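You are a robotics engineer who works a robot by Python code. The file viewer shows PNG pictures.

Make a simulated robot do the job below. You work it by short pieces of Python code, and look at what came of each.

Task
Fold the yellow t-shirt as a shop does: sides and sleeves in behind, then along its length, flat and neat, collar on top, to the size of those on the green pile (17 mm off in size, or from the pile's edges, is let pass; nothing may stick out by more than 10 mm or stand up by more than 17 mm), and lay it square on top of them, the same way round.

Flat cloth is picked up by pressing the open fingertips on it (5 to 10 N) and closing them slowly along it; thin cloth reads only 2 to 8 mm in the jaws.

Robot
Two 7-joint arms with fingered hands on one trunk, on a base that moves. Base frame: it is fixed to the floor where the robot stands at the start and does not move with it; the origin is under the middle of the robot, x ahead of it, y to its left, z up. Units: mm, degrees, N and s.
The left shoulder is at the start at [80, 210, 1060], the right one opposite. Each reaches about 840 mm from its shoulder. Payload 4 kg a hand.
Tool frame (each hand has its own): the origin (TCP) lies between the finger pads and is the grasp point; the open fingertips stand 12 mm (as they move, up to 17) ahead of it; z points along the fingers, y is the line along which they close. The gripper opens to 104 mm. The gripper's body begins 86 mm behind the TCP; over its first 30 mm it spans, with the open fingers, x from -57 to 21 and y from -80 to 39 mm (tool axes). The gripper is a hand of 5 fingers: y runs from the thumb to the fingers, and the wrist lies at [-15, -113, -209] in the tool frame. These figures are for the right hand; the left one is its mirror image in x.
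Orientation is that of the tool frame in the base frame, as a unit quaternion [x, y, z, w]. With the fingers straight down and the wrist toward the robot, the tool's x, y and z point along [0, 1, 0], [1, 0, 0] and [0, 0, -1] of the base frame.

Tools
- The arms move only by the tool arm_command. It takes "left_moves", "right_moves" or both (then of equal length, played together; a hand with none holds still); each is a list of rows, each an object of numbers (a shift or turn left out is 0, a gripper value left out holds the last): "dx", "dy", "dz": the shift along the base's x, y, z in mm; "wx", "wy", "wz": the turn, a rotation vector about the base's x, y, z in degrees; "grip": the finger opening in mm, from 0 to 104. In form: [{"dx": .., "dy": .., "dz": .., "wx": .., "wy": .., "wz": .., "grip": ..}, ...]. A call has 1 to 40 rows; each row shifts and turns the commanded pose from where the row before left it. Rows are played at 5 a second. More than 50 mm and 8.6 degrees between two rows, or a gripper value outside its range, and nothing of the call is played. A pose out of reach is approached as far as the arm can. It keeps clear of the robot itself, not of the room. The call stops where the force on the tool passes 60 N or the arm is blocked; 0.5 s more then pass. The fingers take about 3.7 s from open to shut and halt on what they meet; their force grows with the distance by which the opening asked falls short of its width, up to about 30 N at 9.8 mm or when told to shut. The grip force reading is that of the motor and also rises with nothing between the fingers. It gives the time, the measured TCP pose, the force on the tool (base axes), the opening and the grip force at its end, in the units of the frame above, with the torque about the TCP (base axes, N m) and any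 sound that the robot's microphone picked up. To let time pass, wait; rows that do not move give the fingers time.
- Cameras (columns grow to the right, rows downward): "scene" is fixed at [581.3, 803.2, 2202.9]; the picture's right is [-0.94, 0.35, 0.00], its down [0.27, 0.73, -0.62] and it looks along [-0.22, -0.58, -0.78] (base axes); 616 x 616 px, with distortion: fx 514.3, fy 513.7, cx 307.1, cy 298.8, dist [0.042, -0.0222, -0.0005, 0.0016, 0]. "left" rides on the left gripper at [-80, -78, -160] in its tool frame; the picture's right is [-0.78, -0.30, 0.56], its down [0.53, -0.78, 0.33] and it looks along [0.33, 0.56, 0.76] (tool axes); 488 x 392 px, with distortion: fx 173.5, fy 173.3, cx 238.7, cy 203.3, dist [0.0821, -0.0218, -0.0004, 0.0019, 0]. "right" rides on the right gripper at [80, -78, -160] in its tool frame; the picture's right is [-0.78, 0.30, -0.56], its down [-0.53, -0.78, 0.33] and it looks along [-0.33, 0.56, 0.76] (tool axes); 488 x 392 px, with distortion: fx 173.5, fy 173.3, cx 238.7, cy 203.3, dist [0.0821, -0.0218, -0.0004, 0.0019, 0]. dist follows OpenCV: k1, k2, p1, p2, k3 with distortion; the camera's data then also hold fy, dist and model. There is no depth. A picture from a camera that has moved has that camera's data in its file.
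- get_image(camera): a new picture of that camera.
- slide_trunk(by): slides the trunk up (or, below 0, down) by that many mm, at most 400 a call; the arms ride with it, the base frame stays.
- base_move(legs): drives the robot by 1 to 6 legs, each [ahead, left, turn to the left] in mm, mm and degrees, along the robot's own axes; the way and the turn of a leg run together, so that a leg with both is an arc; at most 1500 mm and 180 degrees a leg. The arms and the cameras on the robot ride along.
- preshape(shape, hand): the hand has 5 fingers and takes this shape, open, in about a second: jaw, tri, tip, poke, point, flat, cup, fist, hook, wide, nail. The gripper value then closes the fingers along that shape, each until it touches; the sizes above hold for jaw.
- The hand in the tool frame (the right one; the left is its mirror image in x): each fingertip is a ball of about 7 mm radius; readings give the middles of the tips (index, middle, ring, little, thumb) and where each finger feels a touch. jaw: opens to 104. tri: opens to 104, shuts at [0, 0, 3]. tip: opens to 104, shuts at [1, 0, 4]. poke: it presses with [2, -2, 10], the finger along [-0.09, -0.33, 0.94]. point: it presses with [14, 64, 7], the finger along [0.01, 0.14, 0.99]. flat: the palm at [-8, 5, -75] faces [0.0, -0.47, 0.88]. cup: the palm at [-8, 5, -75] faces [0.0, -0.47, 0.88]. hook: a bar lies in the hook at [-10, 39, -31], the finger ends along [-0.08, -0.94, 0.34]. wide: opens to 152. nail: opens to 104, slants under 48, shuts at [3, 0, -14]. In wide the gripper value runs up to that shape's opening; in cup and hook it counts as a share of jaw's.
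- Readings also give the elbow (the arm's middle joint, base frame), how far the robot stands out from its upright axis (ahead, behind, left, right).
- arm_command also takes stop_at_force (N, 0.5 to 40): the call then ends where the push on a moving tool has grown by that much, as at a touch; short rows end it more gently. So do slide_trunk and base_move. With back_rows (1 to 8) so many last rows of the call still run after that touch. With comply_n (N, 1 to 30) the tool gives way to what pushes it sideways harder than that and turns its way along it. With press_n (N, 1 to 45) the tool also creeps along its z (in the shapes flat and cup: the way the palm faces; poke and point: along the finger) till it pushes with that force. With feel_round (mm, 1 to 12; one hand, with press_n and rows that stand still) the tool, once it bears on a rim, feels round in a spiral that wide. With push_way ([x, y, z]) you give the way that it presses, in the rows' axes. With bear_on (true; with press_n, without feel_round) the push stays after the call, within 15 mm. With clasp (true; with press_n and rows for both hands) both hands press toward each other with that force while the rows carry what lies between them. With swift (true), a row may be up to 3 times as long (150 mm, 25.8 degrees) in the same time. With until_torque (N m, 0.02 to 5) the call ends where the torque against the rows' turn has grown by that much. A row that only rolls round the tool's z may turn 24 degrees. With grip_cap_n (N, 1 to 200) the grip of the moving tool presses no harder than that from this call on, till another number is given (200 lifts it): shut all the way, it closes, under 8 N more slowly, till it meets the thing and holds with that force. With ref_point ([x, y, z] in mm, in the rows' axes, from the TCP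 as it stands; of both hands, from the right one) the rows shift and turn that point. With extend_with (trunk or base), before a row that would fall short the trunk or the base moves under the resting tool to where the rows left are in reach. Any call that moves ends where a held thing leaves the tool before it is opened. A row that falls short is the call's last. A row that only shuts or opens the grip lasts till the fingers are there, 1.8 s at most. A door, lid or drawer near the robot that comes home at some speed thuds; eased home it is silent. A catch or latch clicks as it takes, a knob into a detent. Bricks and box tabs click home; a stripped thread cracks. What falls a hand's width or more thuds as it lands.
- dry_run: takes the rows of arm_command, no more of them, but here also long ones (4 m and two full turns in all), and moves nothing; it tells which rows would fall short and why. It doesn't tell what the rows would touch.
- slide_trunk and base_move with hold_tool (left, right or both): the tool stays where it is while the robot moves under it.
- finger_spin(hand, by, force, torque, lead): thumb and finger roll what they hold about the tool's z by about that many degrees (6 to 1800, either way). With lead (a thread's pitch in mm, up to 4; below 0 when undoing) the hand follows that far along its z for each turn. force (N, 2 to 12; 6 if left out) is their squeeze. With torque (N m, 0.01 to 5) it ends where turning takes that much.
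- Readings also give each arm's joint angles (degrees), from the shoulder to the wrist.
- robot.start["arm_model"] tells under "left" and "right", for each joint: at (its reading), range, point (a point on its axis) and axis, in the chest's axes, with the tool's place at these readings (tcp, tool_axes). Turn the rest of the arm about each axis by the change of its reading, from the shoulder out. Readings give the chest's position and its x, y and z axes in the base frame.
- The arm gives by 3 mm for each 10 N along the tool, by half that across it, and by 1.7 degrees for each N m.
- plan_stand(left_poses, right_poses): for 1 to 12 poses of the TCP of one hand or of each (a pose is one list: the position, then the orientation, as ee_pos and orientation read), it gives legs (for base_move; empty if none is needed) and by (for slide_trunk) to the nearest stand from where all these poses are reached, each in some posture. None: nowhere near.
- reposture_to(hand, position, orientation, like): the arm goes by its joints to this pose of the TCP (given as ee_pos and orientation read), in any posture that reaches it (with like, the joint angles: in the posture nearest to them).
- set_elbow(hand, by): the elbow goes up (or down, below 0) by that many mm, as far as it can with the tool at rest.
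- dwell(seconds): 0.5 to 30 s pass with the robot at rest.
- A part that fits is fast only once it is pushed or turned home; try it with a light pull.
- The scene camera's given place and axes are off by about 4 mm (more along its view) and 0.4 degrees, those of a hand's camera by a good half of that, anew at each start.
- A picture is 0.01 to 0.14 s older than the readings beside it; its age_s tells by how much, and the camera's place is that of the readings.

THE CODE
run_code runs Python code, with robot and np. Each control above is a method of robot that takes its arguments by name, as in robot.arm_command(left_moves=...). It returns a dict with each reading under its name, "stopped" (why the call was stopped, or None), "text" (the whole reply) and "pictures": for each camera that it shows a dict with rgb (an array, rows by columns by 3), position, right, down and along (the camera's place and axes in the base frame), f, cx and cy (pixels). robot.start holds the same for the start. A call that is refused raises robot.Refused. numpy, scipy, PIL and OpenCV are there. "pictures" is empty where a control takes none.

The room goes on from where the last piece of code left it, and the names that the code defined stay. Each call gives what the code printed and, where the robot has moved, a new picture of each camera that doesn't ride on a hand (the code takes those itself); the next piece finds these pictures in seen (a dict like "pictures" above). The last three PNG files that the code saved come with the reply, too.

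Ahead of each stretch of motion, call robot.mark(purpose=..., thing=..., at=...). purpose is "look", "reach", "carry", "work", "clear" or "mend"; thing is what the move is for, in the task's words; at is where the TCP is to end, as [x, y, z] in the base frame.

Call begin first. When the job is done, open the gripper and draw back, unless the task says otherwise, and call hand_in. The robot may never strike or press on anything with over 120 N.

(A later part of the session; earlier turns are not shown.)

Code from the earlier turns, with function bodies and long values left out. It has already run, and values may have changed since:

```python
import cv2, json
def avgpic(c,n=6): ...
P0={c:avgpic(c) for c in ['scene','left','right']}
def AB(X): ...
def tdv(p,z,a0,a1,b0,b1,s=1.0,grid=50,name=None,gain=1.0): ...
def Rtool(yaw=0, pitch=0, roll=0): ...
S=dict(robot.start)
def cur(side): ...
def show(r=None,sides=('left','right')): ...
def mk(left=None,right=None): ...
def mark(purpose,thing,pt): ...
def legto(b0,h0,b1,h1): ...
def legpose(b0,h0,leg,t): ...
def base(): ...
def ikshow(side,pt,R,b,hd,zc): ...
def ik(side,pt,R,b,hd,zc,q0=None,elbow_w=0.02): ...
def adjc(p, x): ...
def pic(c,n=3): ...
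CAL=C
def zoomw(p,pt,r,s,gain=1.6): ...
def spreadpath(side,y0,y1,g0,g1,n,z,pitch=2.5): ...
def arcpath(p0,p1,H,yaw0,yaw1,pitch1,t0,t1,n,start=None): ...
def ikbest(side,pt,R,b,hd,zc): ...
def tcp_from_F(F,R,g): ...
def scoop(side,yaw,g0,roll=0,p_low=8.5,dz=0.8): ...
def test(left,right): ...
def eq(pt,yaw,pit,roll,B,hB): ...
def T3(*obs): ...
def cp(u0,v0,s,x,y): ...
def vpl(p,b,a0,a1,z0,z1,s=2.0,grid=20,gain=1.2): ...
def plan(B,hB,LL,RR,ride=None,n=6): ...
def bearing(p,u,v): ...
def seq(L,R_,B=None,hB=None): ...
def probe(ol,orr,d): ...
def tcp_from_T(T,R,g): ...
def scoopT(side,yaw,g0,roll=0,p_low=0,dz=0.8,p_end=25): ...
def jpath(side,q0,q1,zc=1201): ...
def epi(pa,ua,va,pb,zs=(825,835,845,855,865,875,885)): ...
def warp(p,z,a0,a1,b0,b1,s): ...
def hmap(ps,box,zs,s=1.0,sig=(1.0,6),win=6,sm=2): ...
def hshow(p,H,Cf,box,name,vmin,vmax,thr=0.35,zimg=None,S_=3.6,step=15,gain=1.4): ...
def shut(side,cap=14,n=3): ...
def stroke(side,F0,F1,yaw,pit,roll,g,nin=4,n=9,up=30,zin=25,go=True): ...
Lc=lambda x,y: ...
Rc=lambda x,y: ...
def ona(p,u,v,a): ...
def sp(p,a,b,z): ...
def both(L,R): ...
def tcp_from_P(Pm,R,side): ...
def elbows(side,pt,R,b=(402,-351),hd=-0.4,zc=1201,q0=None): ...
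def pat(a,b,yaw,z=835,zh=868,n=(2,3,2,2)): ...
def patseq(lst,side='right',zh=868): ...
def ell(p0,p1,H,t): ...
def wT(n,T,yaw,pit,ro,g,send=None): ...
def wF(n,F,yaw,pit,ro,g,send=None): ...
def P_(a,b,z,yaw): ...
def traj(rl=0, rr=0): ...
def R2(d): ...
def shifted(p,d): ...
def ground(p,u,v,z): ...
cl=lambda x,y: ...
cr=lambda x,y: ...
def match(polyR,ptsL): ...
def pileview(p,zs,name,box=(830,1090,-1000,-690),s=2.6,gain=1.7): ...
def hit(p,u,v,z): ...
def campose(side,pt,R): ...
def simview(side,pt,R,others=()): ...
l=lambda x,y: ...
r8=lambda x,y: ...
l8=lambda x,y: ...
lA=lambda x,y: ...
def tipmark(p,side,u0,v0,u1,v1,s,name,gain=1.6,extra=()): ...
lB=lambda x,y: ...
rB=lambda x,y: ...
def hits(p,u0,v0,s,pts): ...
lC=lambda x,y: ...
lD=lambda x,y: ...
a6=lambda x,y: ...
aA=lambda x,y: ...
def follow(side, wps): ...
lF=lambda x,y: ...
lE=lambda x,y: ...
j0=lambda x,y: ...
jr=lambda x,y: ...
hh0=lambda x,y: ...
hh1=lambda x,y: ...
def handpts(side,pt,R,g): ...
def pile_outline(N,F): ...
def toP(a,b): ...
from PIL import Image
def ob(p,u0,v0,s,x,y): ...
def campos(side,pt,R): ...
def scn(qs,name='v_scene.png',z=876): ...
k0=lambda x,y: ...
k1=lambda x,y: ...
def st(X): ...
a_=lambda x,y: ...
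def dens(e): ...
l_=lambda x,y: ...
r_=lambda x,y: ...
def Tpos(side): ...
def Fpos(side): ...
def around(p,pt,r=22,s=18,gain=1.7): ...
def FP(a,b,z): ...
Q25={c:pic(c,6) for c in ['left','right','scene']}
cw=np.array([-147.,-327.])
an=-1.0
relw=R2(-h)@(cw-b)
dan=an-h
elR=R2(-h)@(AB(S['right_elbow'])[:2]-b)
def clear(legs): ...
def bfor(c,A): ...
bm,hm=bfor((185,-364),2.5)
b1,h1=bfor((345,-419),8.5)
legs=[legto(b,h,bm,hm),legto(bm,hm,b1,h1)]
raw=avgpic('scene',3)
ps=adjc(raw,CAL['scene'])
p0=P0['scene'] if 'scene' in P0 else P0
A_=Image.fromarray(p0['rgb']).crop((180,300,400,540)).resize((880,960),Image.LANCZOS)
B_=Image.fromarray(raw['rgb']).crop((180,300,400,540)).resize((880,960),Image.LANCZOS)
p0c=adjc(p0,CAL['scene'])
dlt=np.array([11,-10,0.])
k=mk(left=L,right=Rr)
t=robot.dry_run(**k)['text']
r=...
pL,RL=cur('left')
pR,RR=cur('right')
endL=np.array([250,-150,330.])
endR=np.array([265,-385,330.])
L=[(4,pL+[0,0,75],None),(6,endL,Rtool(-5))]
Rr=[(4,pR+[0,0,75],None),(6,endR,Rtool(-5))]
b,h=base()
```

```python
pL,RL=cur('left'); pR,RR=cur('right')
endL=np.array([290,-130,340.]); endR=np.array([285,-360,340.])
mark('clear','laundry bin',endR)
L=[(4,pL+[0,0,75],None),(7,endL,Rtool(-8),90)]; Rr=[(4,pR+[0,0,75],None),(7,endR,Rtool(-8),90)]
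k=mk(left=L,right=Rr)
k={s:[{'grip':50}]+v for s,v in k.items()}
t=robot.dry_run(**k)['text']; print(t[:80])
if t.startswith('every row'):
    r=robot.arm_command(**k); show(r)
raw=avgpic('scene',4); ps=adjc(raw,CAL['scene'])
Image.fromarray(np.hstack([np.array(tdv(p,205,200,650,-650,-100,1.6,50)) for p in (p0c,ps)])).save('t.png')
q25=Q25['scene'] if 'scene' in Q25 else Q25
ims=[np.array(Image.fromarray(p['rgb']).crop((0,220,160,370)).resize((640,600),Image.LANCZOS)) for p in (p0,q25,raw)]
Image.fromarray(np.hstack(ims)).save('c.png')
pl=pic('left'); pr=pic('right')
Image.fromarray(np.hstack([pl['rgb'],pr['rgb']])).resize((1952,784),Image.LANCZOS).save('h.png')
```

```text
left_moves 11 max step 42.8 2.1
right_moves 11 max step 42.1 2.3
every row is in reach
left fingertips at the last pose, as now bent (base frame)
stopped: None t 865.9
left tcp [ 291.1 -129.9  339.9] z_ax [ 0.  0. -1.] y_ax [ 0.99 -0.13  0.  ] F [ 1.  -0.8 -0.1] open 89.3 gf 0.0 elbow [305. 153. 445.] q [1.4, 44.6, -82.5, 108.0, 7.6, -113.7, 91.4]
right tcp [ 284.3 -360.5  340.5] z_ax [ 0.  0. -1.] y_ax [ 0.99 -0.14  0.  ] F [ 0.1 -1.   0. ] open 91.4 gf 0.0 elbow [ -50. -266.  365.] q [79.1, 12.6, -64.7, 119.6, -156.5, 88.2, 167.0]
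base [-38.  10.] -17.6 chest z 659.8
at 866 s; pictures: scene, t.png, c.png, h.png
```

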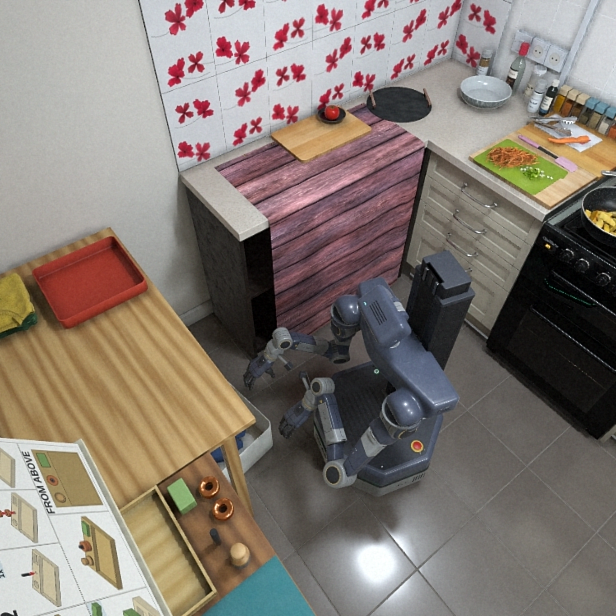

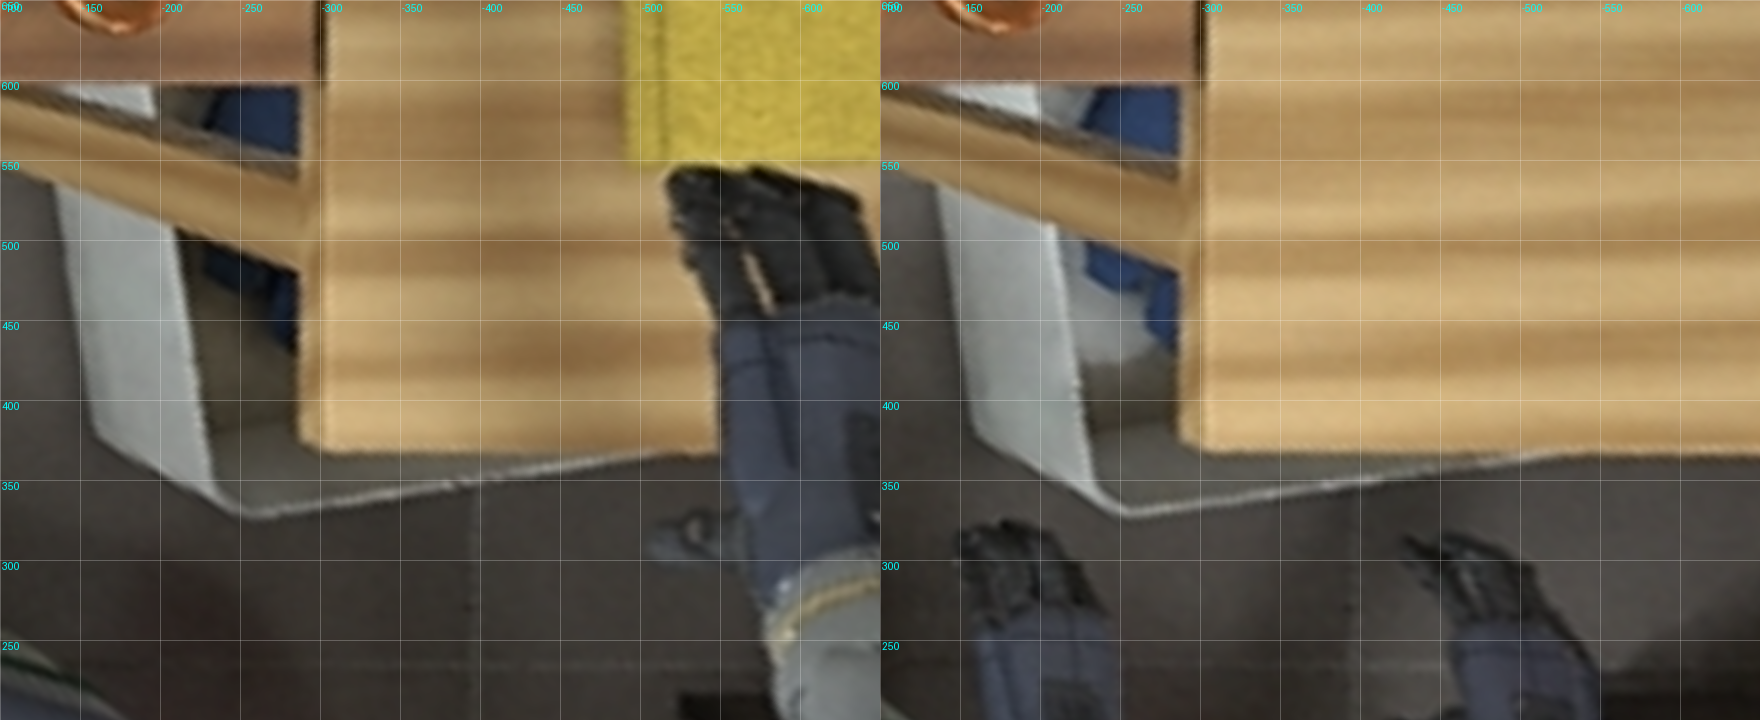

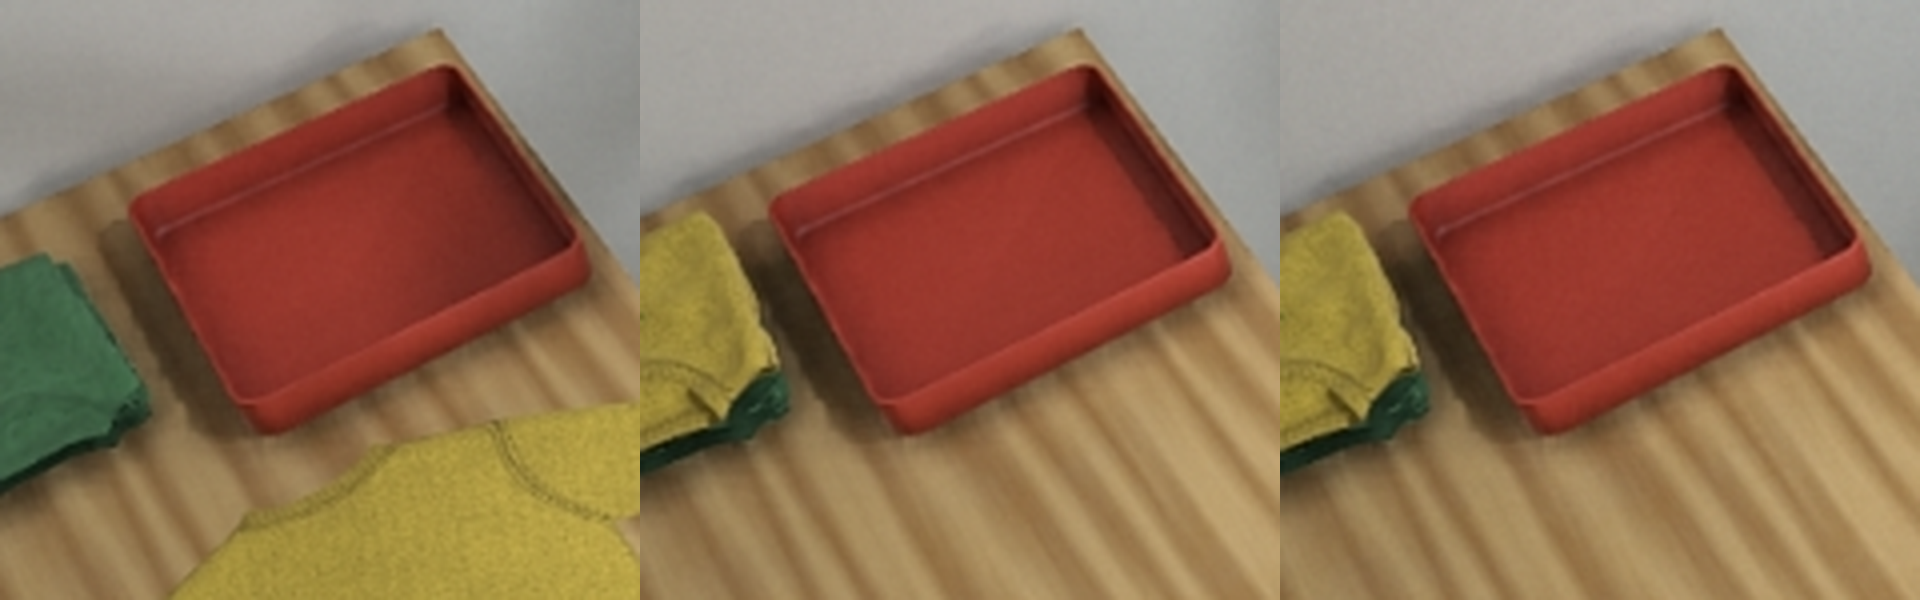

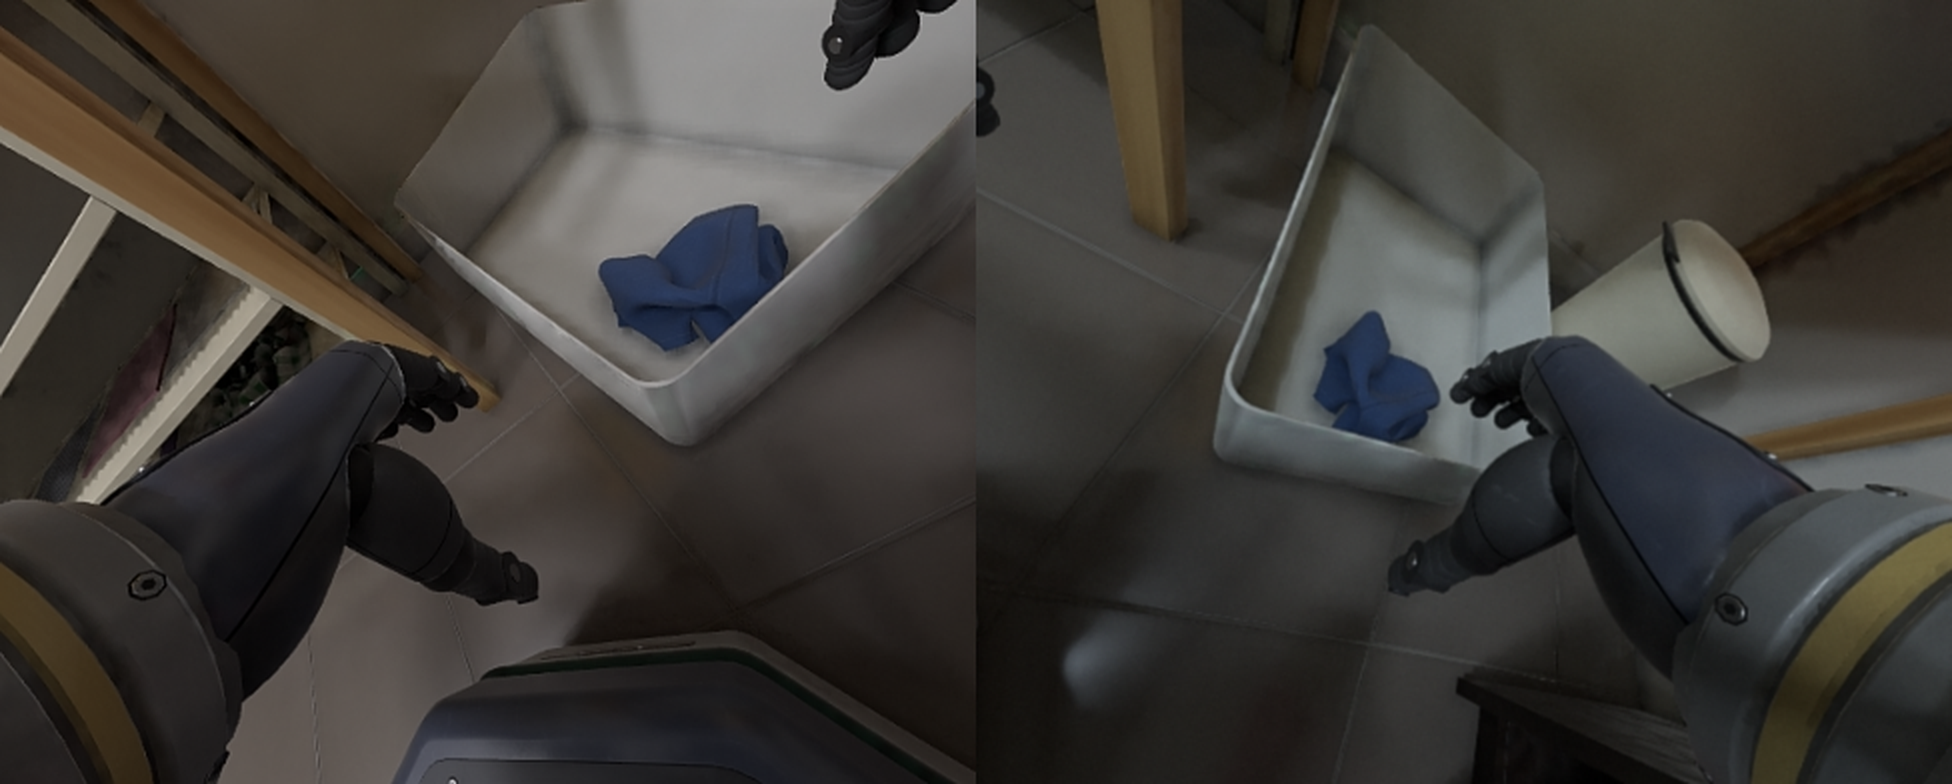

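```python
A_=p0['rgb'].astype(float); B_=raw['rgb'].astype(float)
g=np.median(A_.reshape(-1,3),0)/np.median(B_.reshape(-1,3),0)
D_=np.clip(np.abs(cv2.GaussianBlur(A_,(0,0),1)-cv2.GaussianBlur(B_*g,(0,0),1))*3,0,255).astype(np.uint8)
Image.fromarray(np.hstack([p0['rgb'],raw['rgb'],D_])).save('d.png')
def ym(p):
    x=p['rgb'][260:345,0:45].astype(float); return (x[...,2]<0.5*x[...,1])&(x[...,0]<1.25*x[...,1])&(x[...,0]>0.95*x[...,1])&(x[...,1]>70)
print(ym(q25).sum(),ym(raw).sum(),(ym(q25)^ym(raw)).sum())
```

```text
1274 1276 14
at 866 s; pictures: d.png
```

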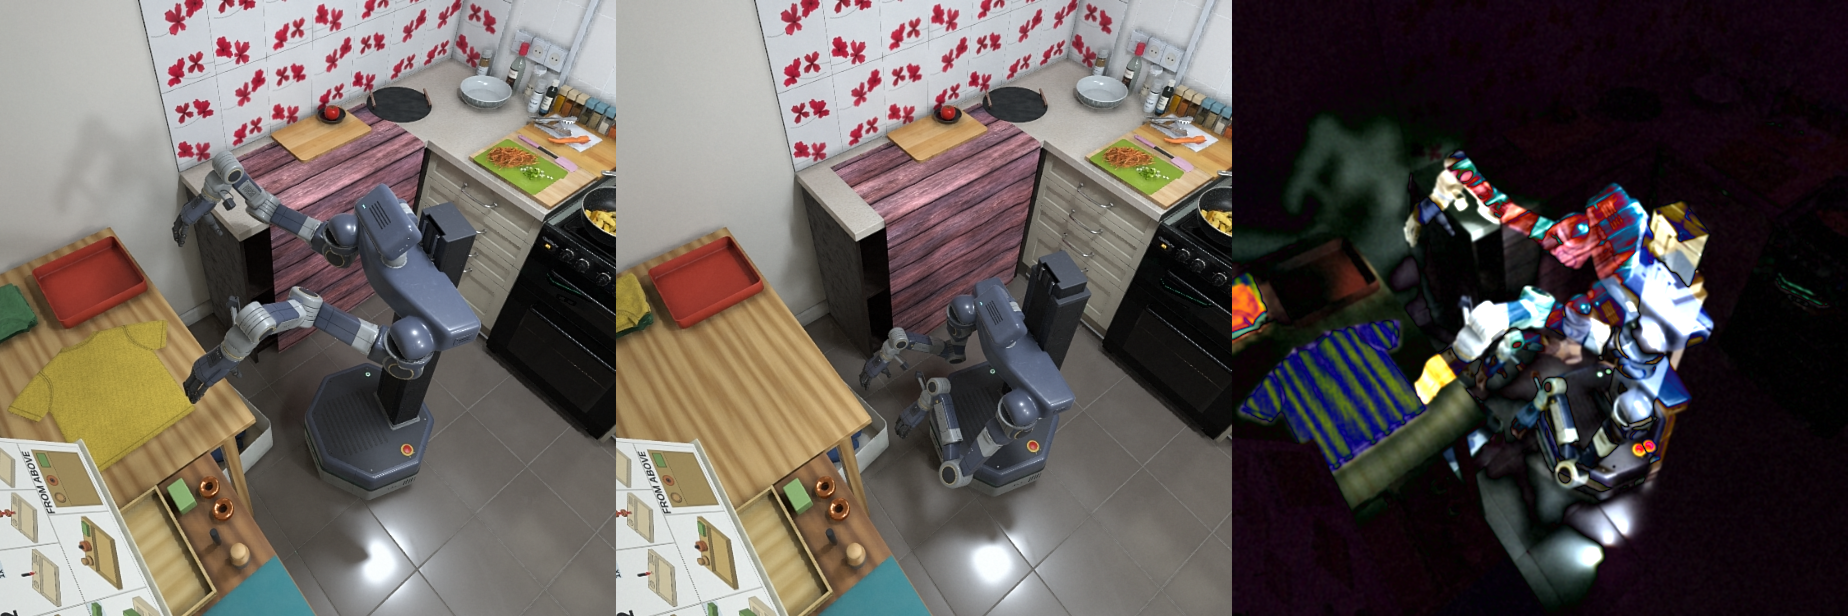

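Request:
hand_in()

```text
Handed in.
```

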